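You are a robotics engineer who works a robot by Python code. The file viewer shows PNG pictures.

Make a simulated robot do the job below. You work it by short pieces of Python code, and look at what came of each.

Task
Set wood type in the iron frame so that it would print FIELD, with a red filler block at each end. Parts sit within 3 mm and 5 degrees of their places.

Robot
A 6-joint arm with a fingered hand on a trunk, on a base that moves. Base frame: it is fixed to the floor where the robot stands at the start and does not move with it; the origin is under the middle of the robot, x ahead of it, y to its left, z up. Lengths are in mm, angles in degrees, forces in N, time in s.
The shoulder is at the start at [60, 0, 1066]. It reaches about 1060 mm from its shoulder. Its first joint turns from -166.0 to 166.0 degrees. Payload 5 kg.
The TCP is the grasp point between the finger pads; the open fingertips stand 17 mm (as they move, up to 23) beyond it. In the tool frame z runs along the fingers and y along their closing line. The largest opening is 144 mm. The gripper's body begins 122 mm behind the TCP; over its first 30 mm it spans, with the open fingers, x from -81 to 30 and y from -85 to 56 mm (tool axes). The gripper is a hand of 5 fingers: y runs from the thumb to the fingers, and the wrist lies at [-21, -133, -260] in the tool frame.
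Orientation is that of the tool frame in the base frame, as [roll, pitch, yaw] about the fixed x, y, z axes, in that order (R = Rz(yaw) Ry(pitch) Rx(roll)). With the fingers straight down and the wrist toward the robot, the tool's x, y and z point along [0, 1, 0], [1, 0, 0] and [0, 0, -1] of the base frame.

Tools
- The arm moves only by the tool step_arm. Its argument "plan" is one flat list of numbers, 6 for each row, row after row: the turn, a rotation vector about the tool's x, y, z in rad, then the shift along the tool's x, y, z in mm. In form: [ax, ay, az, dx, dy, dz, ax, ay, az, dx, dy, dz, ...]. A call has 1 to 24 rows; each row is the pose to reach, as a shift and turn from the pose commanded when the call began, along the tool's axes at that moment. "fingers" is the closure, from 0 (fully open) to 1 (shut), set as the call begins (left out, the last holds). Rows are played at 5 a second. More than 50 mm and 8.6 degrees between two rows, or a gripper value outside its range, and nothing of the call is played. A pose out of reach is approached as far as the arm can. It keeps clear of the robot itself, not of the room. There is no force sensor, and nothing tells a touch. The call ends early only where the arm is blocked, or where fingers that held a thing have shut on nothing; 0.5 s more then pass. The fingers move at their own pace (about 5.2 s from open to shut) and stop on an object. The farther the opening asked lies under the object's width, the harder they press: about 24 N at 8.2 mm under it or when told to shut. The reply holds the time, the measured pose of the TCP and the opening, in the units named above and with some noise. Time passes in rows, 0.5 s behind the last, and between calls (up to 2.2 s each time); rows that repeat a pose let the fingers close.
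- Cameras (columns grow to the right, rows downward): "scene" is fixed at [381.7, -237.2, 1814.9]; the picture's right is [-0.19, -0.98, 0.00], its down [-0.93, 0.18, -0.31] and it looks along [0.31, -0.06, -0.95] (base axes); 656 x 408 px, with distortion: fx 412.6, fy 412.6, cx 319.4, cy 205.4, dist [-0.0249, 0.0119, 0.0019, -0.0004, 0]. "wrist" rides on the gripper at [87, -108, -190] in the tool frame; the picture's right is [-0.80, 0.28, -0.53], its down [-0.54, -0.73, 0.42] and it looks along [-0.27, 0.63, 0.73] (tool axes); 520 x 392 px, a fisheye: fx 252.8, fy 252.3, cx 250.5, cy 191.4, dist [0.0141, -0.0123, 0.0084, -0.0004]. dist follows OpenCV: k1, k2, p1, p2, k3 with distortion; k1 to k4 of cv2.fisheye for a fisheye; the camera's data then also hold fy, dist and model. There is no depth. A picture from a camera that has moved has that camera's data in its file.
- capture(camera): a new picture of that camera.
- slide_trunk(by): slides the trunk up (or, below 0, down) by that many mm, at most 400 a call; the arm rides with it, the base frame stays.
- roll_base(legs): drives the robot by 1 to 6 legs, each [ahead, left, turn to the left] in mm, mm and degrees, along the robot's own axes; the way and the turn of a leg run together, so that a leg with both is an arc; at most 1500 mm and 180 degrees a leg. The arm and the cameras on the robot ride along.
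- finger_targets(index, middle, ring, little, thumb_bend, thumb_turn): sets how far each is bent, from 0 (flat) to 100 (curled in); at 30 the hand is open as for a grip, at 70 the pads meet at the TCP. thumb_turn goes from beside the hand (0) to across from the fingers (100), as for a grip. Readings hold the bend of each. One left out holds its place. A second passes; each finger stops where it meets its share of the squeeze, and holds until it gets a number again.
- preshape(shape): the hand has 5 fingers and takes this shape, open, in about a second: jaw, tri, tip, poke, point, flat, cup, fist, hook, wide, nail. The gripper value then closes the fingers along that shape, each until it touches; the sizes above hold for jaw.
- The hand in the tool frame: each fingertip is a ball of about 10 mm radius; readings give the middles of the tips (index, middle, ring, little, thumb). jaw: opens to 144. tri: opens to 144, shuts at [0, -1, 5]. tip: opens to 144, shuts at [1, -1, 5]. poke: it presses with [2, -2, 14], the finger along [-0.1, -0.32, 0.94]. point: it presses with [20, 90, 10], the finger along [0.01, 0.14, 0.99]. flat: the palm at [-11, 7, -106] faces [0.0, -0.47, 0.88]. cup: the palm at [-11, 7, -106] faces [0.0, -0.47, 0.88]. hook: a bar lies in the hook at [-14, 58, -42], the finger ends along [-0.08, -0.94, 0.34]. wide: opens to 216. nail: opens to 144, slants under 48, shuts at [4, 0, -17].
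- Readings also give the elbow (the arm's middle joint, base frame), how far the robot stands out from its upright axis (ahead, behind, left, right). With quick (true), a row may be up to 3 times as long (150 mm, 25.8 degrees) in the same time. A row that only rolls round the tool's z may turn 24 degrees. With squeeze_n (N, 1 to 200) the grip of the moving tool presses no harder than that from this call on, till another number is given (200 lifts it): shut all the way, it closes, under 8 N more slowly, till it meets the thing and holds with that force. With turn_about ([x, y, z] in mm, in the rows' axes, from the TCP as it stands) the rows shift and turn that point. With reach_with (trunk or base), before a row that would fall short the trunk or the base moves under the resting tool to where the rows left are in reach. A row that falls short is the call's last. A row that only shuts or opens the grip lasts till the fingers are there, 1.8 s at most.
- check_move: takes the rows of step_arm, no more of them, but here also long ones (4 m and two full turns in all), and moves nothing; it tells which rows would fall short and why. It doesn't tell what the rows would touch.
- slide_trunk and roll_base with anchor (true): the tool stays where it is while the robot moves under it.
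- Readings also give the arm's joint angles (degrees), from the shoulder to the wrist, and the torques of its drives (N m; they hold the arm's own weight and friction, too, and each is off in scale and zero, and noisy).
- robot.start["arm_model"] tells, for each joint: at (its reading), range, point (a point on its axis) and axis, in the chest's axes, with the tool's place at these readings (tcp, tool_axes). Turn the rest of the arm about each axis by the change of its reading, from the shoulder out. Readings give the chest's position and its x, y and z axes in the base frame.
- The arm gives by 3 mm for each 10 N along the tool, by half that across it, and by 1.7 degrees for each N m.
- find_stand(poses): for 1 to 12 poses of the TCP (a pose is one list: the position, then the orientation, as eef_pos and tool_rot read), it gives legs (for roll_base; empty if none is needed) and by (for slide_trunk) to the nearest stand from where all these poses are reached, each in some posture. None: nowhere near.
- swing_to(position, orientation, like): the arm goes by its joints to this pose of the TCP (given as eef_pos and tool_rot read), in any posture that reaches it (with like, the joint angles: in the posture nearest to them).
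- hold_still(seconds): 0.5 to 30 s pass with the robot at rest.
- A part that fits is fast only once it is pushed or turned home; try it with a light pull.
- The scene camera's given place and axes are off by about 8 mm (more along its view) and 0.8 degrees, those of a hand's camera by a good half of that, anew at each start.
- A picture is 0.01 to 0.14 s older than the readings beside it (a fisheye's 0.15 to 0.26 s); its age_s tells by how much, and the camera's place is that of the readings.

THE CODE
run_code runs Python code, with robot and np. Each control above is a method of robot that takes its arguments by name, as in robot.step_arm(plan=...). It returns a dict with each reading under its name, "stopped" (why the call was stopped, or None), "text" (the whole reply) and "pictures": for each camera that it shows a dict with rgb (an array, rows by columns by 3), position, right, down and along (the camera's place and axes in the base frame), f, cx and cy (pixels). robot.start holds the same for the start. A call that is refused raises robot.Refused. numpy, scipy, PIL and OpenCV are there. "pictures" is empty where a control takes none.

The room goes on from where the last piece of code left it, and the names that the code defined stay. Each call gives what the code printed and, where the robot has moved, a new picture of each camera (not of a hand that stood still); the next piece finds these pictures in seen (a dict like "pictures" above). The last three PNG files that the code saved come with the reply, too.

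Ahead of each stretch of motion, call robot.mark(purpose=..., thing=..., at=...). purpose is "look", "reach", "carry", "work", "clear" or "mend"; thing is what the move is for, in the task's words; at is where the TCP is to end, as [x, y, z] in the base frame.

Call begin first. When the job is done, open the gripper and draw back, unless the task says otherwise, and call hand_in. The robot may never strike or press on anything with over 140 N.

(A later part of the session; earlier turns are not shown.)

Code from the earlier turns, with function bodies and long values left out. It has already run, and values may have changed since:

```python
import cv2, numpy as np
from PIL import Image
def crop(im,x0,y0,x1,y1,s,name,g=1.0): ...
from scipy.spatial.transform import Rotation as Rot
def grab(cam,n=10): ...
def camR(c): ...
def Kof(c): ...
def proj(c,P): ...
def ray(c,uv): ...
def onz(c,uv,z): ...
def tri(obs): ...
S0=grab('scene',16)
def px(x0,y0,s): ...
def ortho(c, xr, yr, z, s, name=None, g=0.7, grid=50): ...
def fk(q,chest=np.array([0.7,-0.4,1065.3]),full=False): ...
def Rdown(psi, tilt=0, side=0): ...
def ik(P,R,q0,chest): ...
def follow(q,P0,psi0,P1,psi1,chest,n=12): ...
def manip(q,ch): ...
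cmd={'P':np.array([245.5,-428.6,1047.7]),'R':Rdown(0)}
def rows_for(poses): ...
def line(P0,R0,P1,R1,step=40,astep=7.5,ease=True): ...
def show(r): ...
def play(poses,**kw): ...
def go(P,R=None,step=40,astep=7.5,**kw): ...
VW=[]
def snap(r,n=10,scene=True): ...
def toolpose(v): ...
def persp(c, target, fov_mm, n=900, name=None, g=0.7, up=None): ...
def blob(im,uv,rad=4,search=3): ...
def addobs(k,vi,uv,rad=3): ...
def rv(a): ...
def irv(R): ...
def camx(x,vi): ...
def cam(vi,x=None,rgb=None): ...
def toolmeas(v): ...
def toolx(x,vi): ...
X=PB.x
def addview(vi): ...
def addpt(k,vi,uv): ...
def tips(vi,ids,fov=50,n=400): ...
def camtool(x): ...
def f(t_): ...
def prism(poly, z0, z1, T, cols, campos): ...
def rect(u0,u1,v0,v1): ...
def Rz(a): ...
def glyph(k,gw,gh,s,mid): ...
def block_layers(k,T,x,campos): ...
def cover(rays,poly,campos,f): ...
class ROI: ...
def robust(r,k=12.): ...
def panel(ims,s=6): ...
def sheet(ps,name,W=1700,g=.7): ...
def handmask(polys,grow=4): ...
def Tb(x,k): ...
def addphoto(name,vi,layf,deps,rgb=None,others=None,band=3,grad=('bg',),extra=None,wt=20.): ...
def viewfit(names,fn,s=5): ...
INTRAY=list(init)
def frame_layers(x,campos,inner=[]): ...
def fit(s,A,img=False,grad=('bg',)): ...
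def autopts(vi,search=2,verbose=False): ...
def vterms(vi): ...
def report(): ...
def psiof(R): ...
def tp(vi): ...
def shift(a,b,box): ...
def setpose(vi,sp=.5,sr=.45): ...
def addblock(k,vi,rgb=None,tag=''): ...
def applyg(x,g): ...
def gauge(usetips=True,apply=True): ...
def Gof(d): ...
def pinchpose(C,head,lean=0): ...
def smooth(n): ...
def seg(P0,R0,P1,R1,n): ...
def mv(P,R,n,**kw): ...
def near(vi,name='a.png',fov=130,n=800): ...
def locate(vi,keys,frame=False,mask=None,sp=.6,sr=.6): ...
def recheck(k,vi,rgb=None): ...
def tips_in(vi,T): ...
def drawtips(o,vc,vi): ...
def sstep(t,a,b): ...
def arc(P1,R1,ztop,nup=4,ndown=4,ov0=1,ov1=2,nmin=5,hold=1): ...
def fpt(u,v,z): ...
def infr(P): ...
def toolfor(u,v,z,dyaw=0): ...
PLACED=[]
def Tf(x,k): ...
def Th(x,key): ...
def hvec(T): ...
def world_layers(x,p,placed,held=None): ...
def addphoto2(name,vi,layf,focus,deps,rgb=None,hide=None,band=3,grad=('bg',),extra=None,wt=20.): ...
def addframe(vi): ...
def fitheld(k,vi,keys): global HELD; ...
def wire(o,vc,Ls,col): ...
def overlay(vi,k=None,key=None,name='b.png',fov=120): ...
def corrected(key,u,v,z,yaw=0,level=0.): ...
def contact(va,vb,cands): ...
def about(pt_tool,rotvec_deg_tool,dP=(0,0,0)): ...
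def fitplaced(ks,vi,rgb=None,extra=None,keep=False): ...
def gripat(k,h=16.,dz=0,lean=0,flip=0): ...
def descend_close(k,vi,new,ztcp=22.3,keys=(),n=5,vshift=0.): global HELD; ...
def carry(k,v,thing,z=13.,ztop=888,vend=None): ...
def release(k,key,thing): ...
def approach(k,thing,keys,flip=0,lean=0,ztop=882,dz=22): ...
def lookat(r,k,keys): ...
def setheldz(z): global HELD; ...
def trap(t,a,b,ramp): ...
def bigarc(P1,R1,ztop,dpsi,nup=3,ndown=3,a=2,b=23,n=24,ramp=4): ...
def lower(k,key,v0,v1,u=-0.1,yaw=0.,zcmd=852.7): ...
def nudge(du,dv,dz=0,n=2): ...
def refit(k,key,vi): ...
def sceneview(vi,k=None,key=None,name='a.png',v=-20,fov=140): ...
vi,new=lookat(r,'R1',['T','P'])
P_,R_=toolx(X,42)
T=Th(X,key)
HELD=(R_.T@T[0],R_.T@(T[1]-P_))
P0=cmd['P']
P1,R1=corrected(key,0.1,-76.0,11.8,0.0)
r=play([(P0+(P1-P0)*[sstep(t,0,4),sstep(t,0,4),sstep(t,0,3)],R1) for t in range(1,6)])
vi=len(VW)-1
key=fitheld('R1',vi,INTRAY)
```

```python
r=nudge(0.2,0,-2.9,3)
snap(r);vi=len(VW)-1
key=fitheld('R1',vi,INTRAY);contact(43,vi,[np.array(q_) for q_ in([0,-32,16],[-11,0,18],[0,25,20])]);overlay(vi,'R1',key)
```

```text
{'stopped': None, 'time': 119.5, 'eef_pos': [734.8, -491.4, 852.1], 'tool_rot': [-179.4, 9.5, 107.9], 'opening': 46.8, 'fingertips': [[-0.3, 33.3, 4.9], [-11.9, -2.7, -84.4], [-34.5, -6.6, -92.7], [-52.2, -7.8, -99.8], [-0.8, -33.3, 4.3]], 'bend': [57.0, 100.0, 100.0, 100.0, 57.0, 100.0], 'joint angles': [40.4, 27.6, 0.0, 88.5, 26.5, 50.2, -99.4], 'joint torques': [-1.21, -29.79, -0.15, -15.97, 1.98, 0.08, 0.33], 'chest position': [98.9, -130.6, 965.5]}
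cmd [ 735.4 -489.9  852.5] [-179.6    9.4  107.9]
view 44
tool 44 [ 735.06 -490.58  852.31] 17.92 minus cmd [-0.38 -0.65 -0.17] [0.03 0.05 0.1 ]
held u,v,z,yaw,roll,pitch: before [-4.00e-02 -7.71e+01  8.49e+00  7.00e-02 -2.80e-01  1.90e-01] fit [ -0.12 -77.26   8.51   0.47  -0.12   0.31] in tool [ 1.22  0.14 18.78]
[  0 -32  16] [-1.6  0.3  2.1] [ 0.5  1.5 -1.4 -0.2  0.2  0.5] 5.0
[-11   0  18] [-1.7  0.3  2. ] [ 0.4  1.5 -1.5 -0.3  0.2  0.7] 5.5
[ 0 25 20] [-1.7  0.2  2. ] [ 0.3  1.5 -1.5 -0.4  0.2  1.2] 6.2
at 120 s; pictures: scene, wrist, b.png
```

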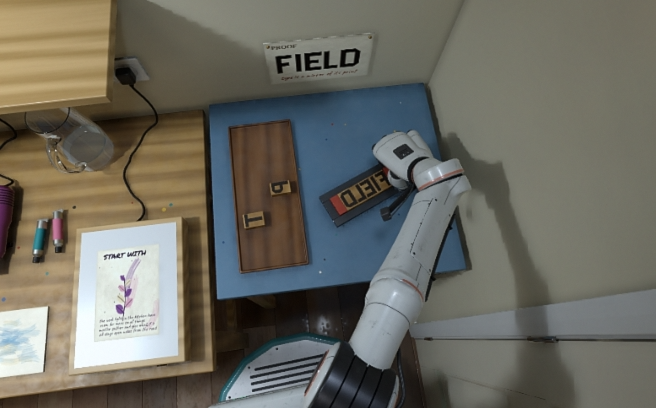

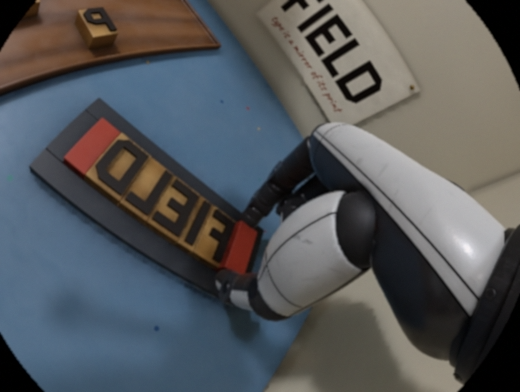

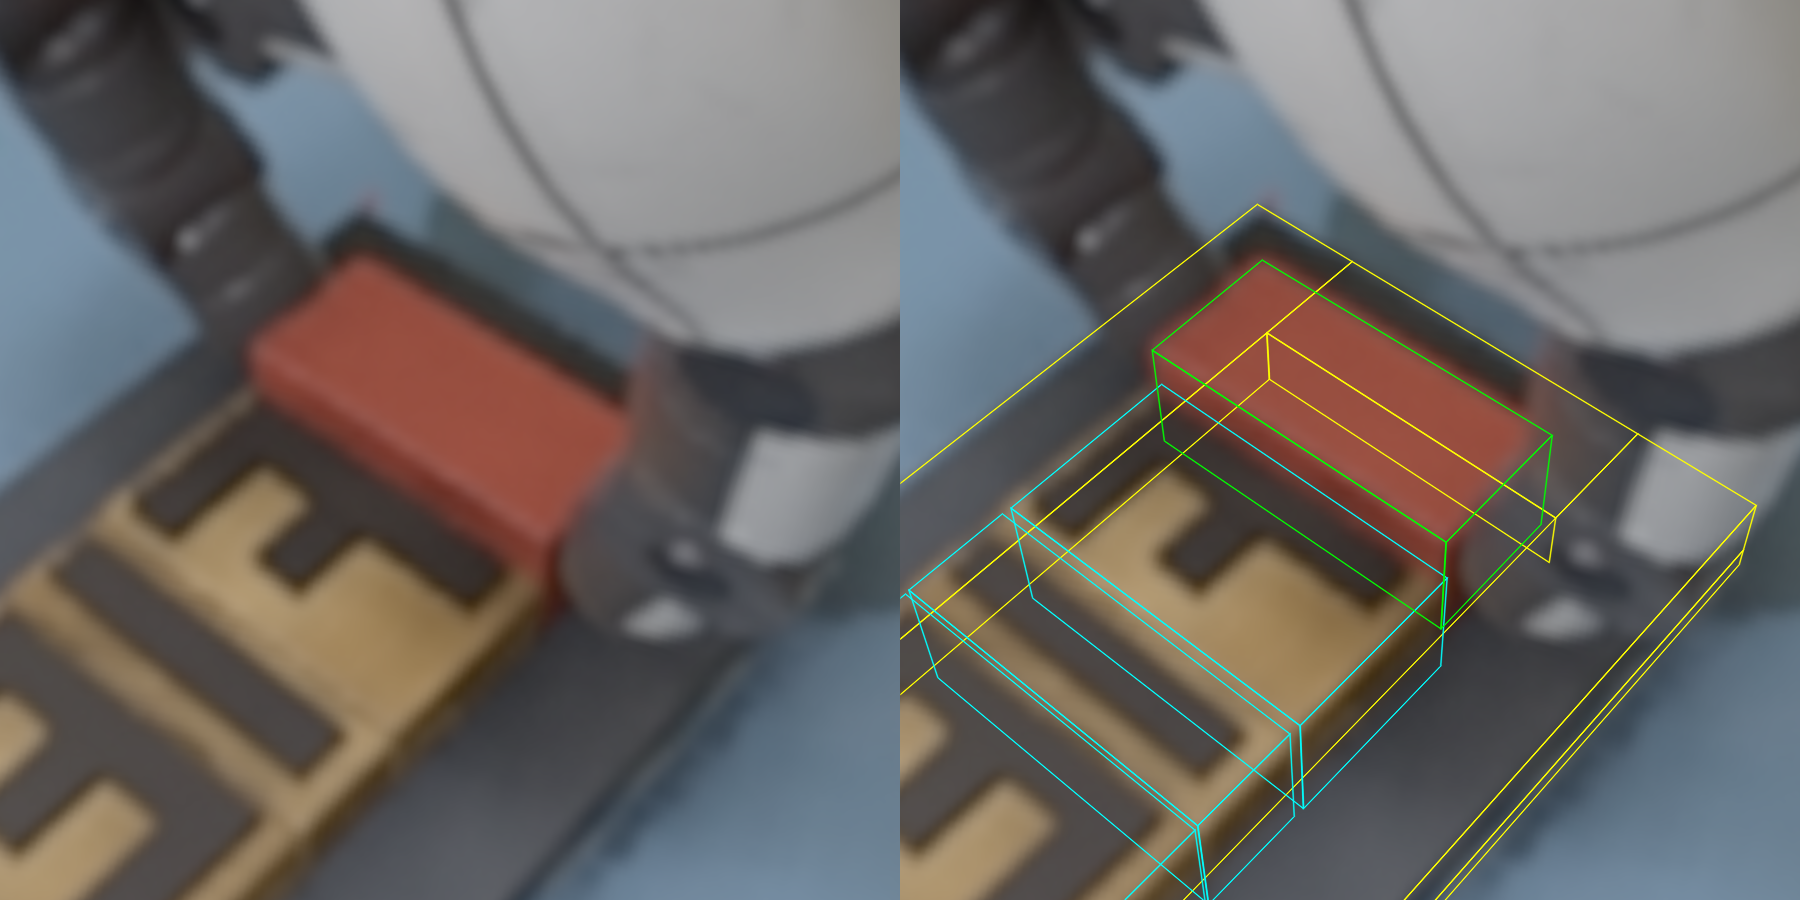

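```python
release('R1',key,'red filler block')
sceneview(len(VW)-1,v=-60)
```

```text
{'stopped': None, 'time': 121.2, 'eef_pos': [734.2, -490.1, 853.5], 'tool_rot': [-179.4, 9.4, 107.9], 'opening': 58.6, 'fingertips': [[-0.2, 39.3, 5.3], [-11.7, -3.7, -83.5], [-35.6, -7.0, -91.8], [-52.3, -8.1, -99.3], [-1.4, -38.7, 3.7]], 'bend': [53.0, 100.0, 100.0, 100.0, 54.0, 100.0], 'joint angles': [40.4, 27.5, 0.0, 88.7, 26.5, 50.2, -99.3], 'joint torques': [-0.68, -31.29, -0.13, -17.37, 1.81, -0.26, 0.32], 'chest position': [98.9, -130.5, 965.4]}
cmd [ 735.4 -489.9  853.5] [-179.6    9.4  107.9]
view 45
tool 45 [ 734.93 -490.09  851.3 ] 17.88 minus cmd [-0.5  -0.16 -2.19] [0.07 0.05 0.07]
{'R3': [-0.23, 78.23, 0.27], 'D': [-0.12, 50.06, -0.19], 'L': [-0.56, 20.34, -0.02], 'E': [-0.48, -7.46, 0.01], 'I': [-0.63, -30.31, 0.03], 'F': [-0.21, -52.04, -1.28], 'R1': [-0.04, -77.48, 1.79]}
P moved [ 0.01  0.01 -0.19]
T moved [-1.65 -4.26 -0.11]
Traceback (most recent call last):
  File "code70", line 3, in <module>
    sceneview(len(VW)-1,v=-60)
    ~~~~~~~~~^^^^^^^^^^^^^^^^^
  File "code58", line 11, in sceneview
    c=cam('S',rgb=VW[vi]['scene']['rgb']);o,vc=persp(c,fpt(0,v,845),fov,850,up=Rz(X['fr'][2])[:,0],g=.6);raw=o.copy();p=vc['position']
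                  ~~~~~~^^^^^^^^^
KeyError: 'scene'
at 121 s; pictures: scene, wrist, b.png
```

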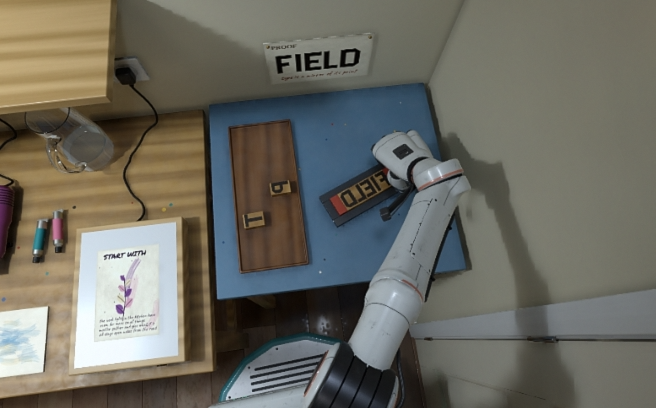

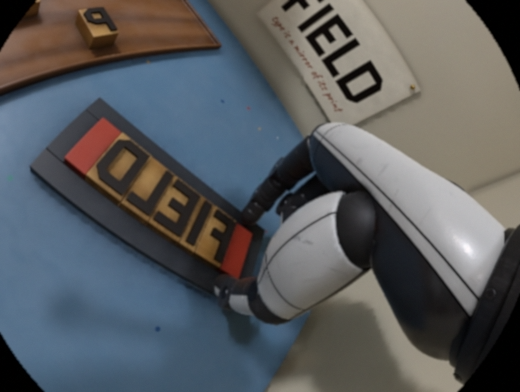

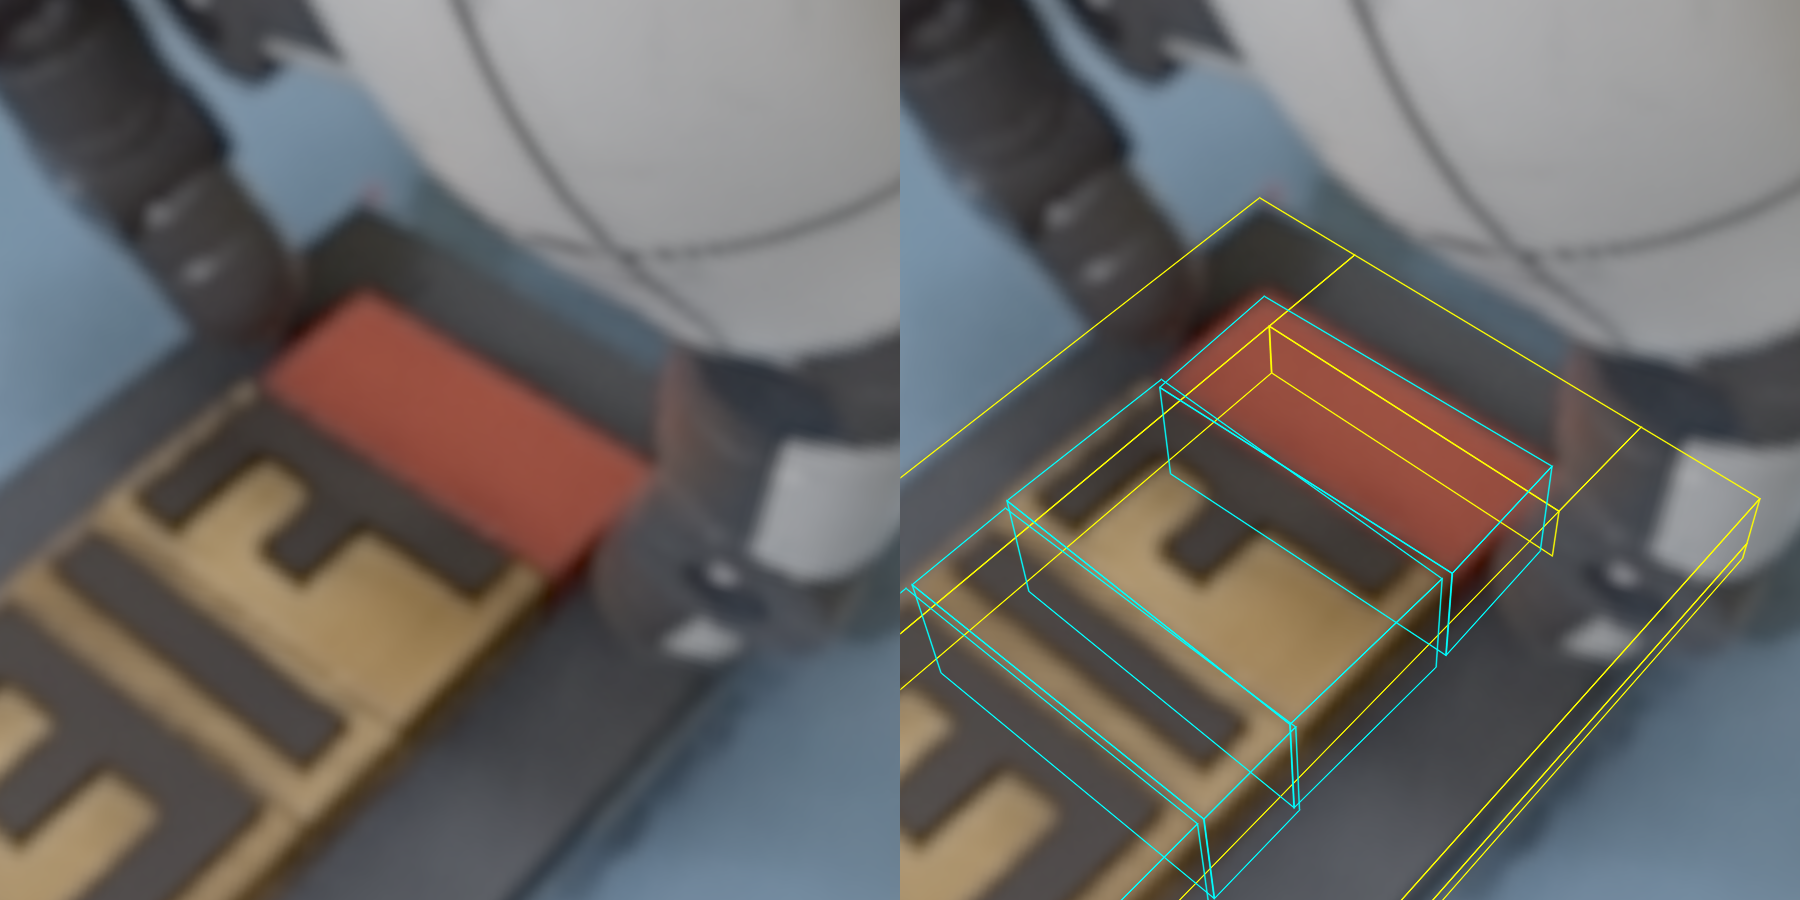

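```python
P1=np.array([495,-390,950.]);R1=Rdown(5);P0,R0=cmd['P'],cmd['R'];rvv=Rot.from_matrix(R0.T@R1).as_rotvec()
ps=[(P0+(P1-P0)*[sstep(t,2.5,14),sstep(t,2.5,14),sstep(t,0,7)],R0@Rot.from_rotvec(rvv*sstep(t,2.5,14)).as_matrix()) for t in range(1,15)]
ck=robot.check_move(plan=rows_for(ps))['text'];print(ck);assert ck.startswith('every row')
robot.mark(purpose='clear',thing='iron frame with the set type',at=P1.tolist())
r=play(ps,fingers=0.0)
w=snap(r,16);vi=len(VW)-1
fitplaced(PLACED,'S',rgb=w['scene']['rgb'])
for k in INTRAY: recheck(k,'S',w['scene']['rgb'])
o,vc=persp(cam('S',rgb=w['scene']['rgb']),fpt(0,0,845),250,1000,up=Rz(X['fr'][2])[:,0],g=.7)
o=o[260:760];Image.fromarray(np.vstack([o,o[:,::-1]])).save('a.png')
A=w['scene']['rgb'];B=S0['rgb'];d=np.abs(A*np.median(B/(A+1e-3))-B).max(2)
Image.fromarray(cv2.resize(np.clip(d*5,0,255).astype(np.uint8),None,fx=2,fy=2)).save('b.png')
```

```text
every row is in reach
fingertips at the last pose, as now bent (base frame): [[533.0, -387.0, 945.0], [491.0, -403.0, 1032.0], [490.0, -426.0, 1042.0], [490.0, -444.0, 1049.0], [455.0, -395.0, 946.0]]
{'stopped': None, 'time': 124.6, 'eef_pos': [492.2, -390.3, 949.6], 'tool_rot': [179.9, -0.2, 95.3], 'opening': 139.2, 'fingertips': [[-0.4, 81.5, 4.1], [-13.3, -5.5, -67.0], [-35.0, -10.1, -78.9], [-52.5, -11.1, -88.5], [0.7, -83.0, 3.0]], 'bend': [30.0, 93.0, 95.0, 96.0, 32.0, 97.0], 'joint angles': [55.4, -12.8, 0.0, 123.6, 21.6, 65.8, -97.6], 'joint torques': [-0.63, -14.14, 0.02, -17.29, 2.21, 0.33, 0.28], 'chest position': [98.6, -128.8, 965.7]}
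cmd [ 495. -390.  950.] [180.   0.  95.]
view 46
{'R3': [-0.03, 78.2, 0.93], 'D': [-0.04, 50.3, -0.25], 'L': [-0.5, 20.29, 0.74], 'E': [-0.41, -7.64, -0.18], 'I': [-0.45, -30.29, -0.32], 'F': [-0.22, -52.0, -0.38], 'R1': [-0.17, -76.85, 1.17]}
P moved [0.18 0.06 0.33]
T moved [0.13 0.22 0.  ]
at 125 s; pictures: scene, wrist, a.png, b.png
```

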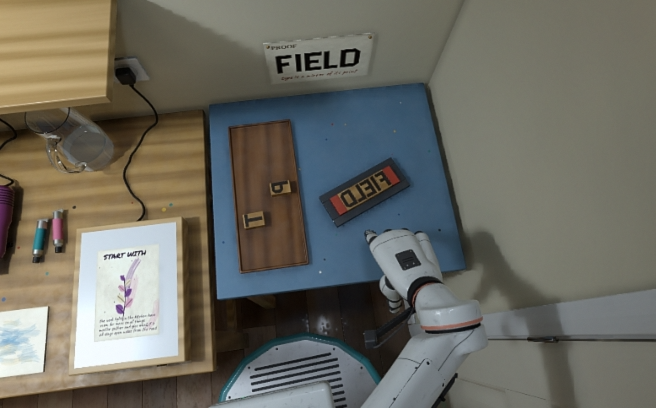

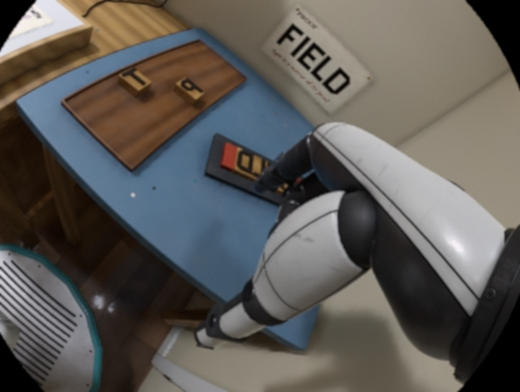

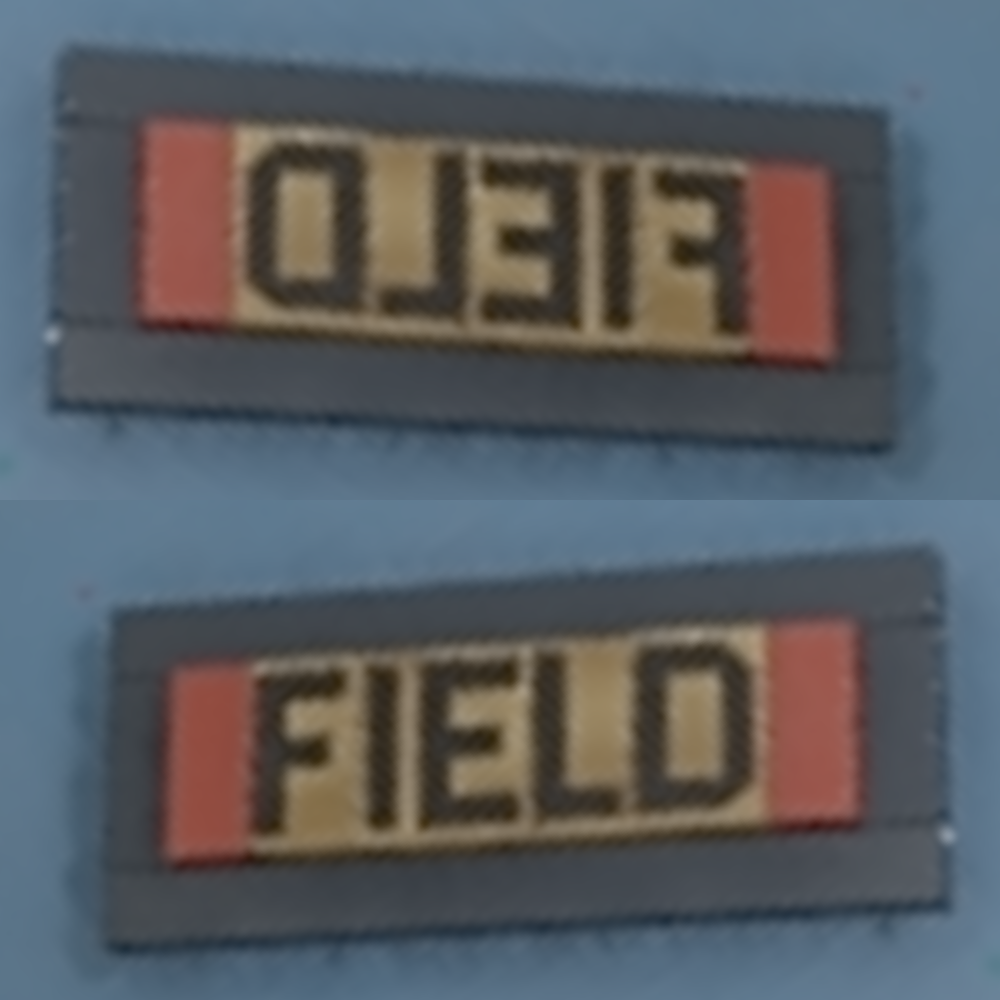

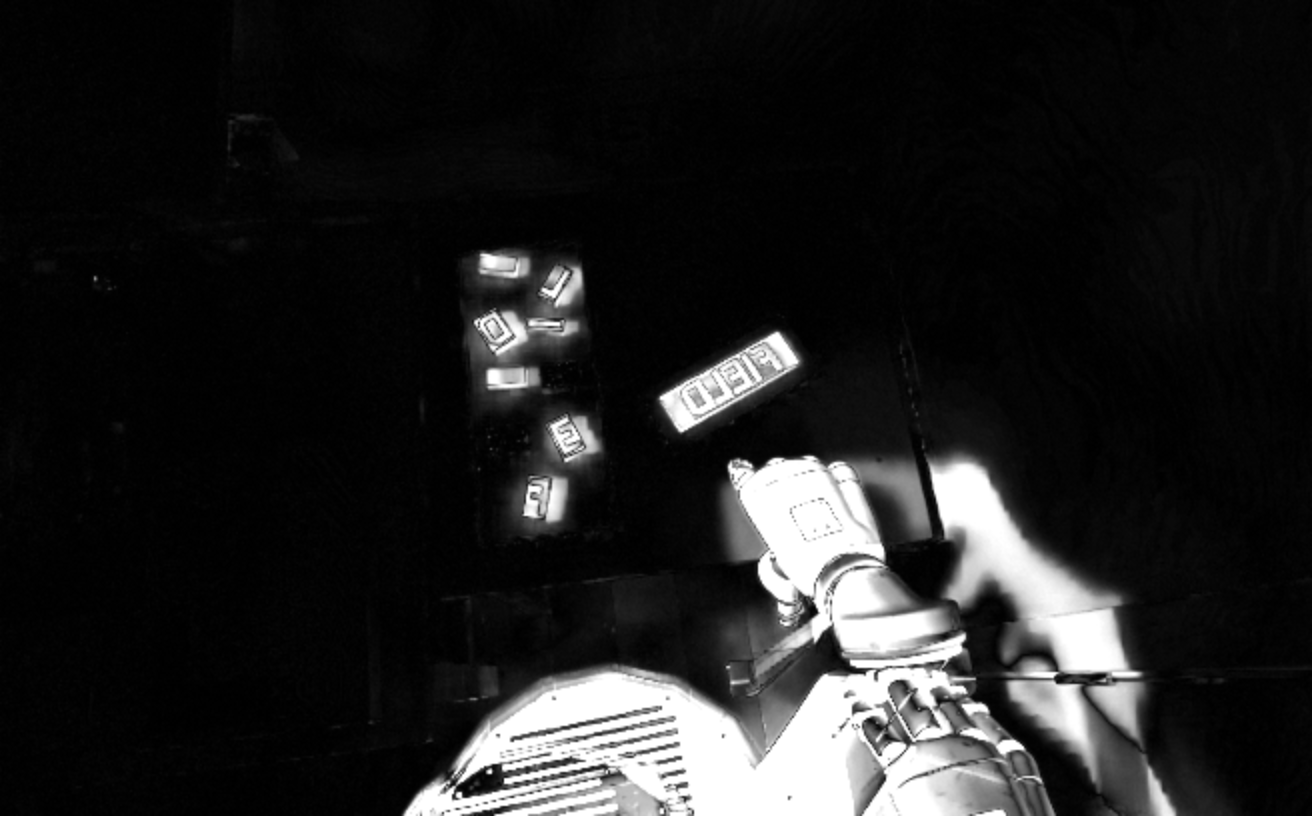

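Request:
hand_in()

```text
Handed in.
```

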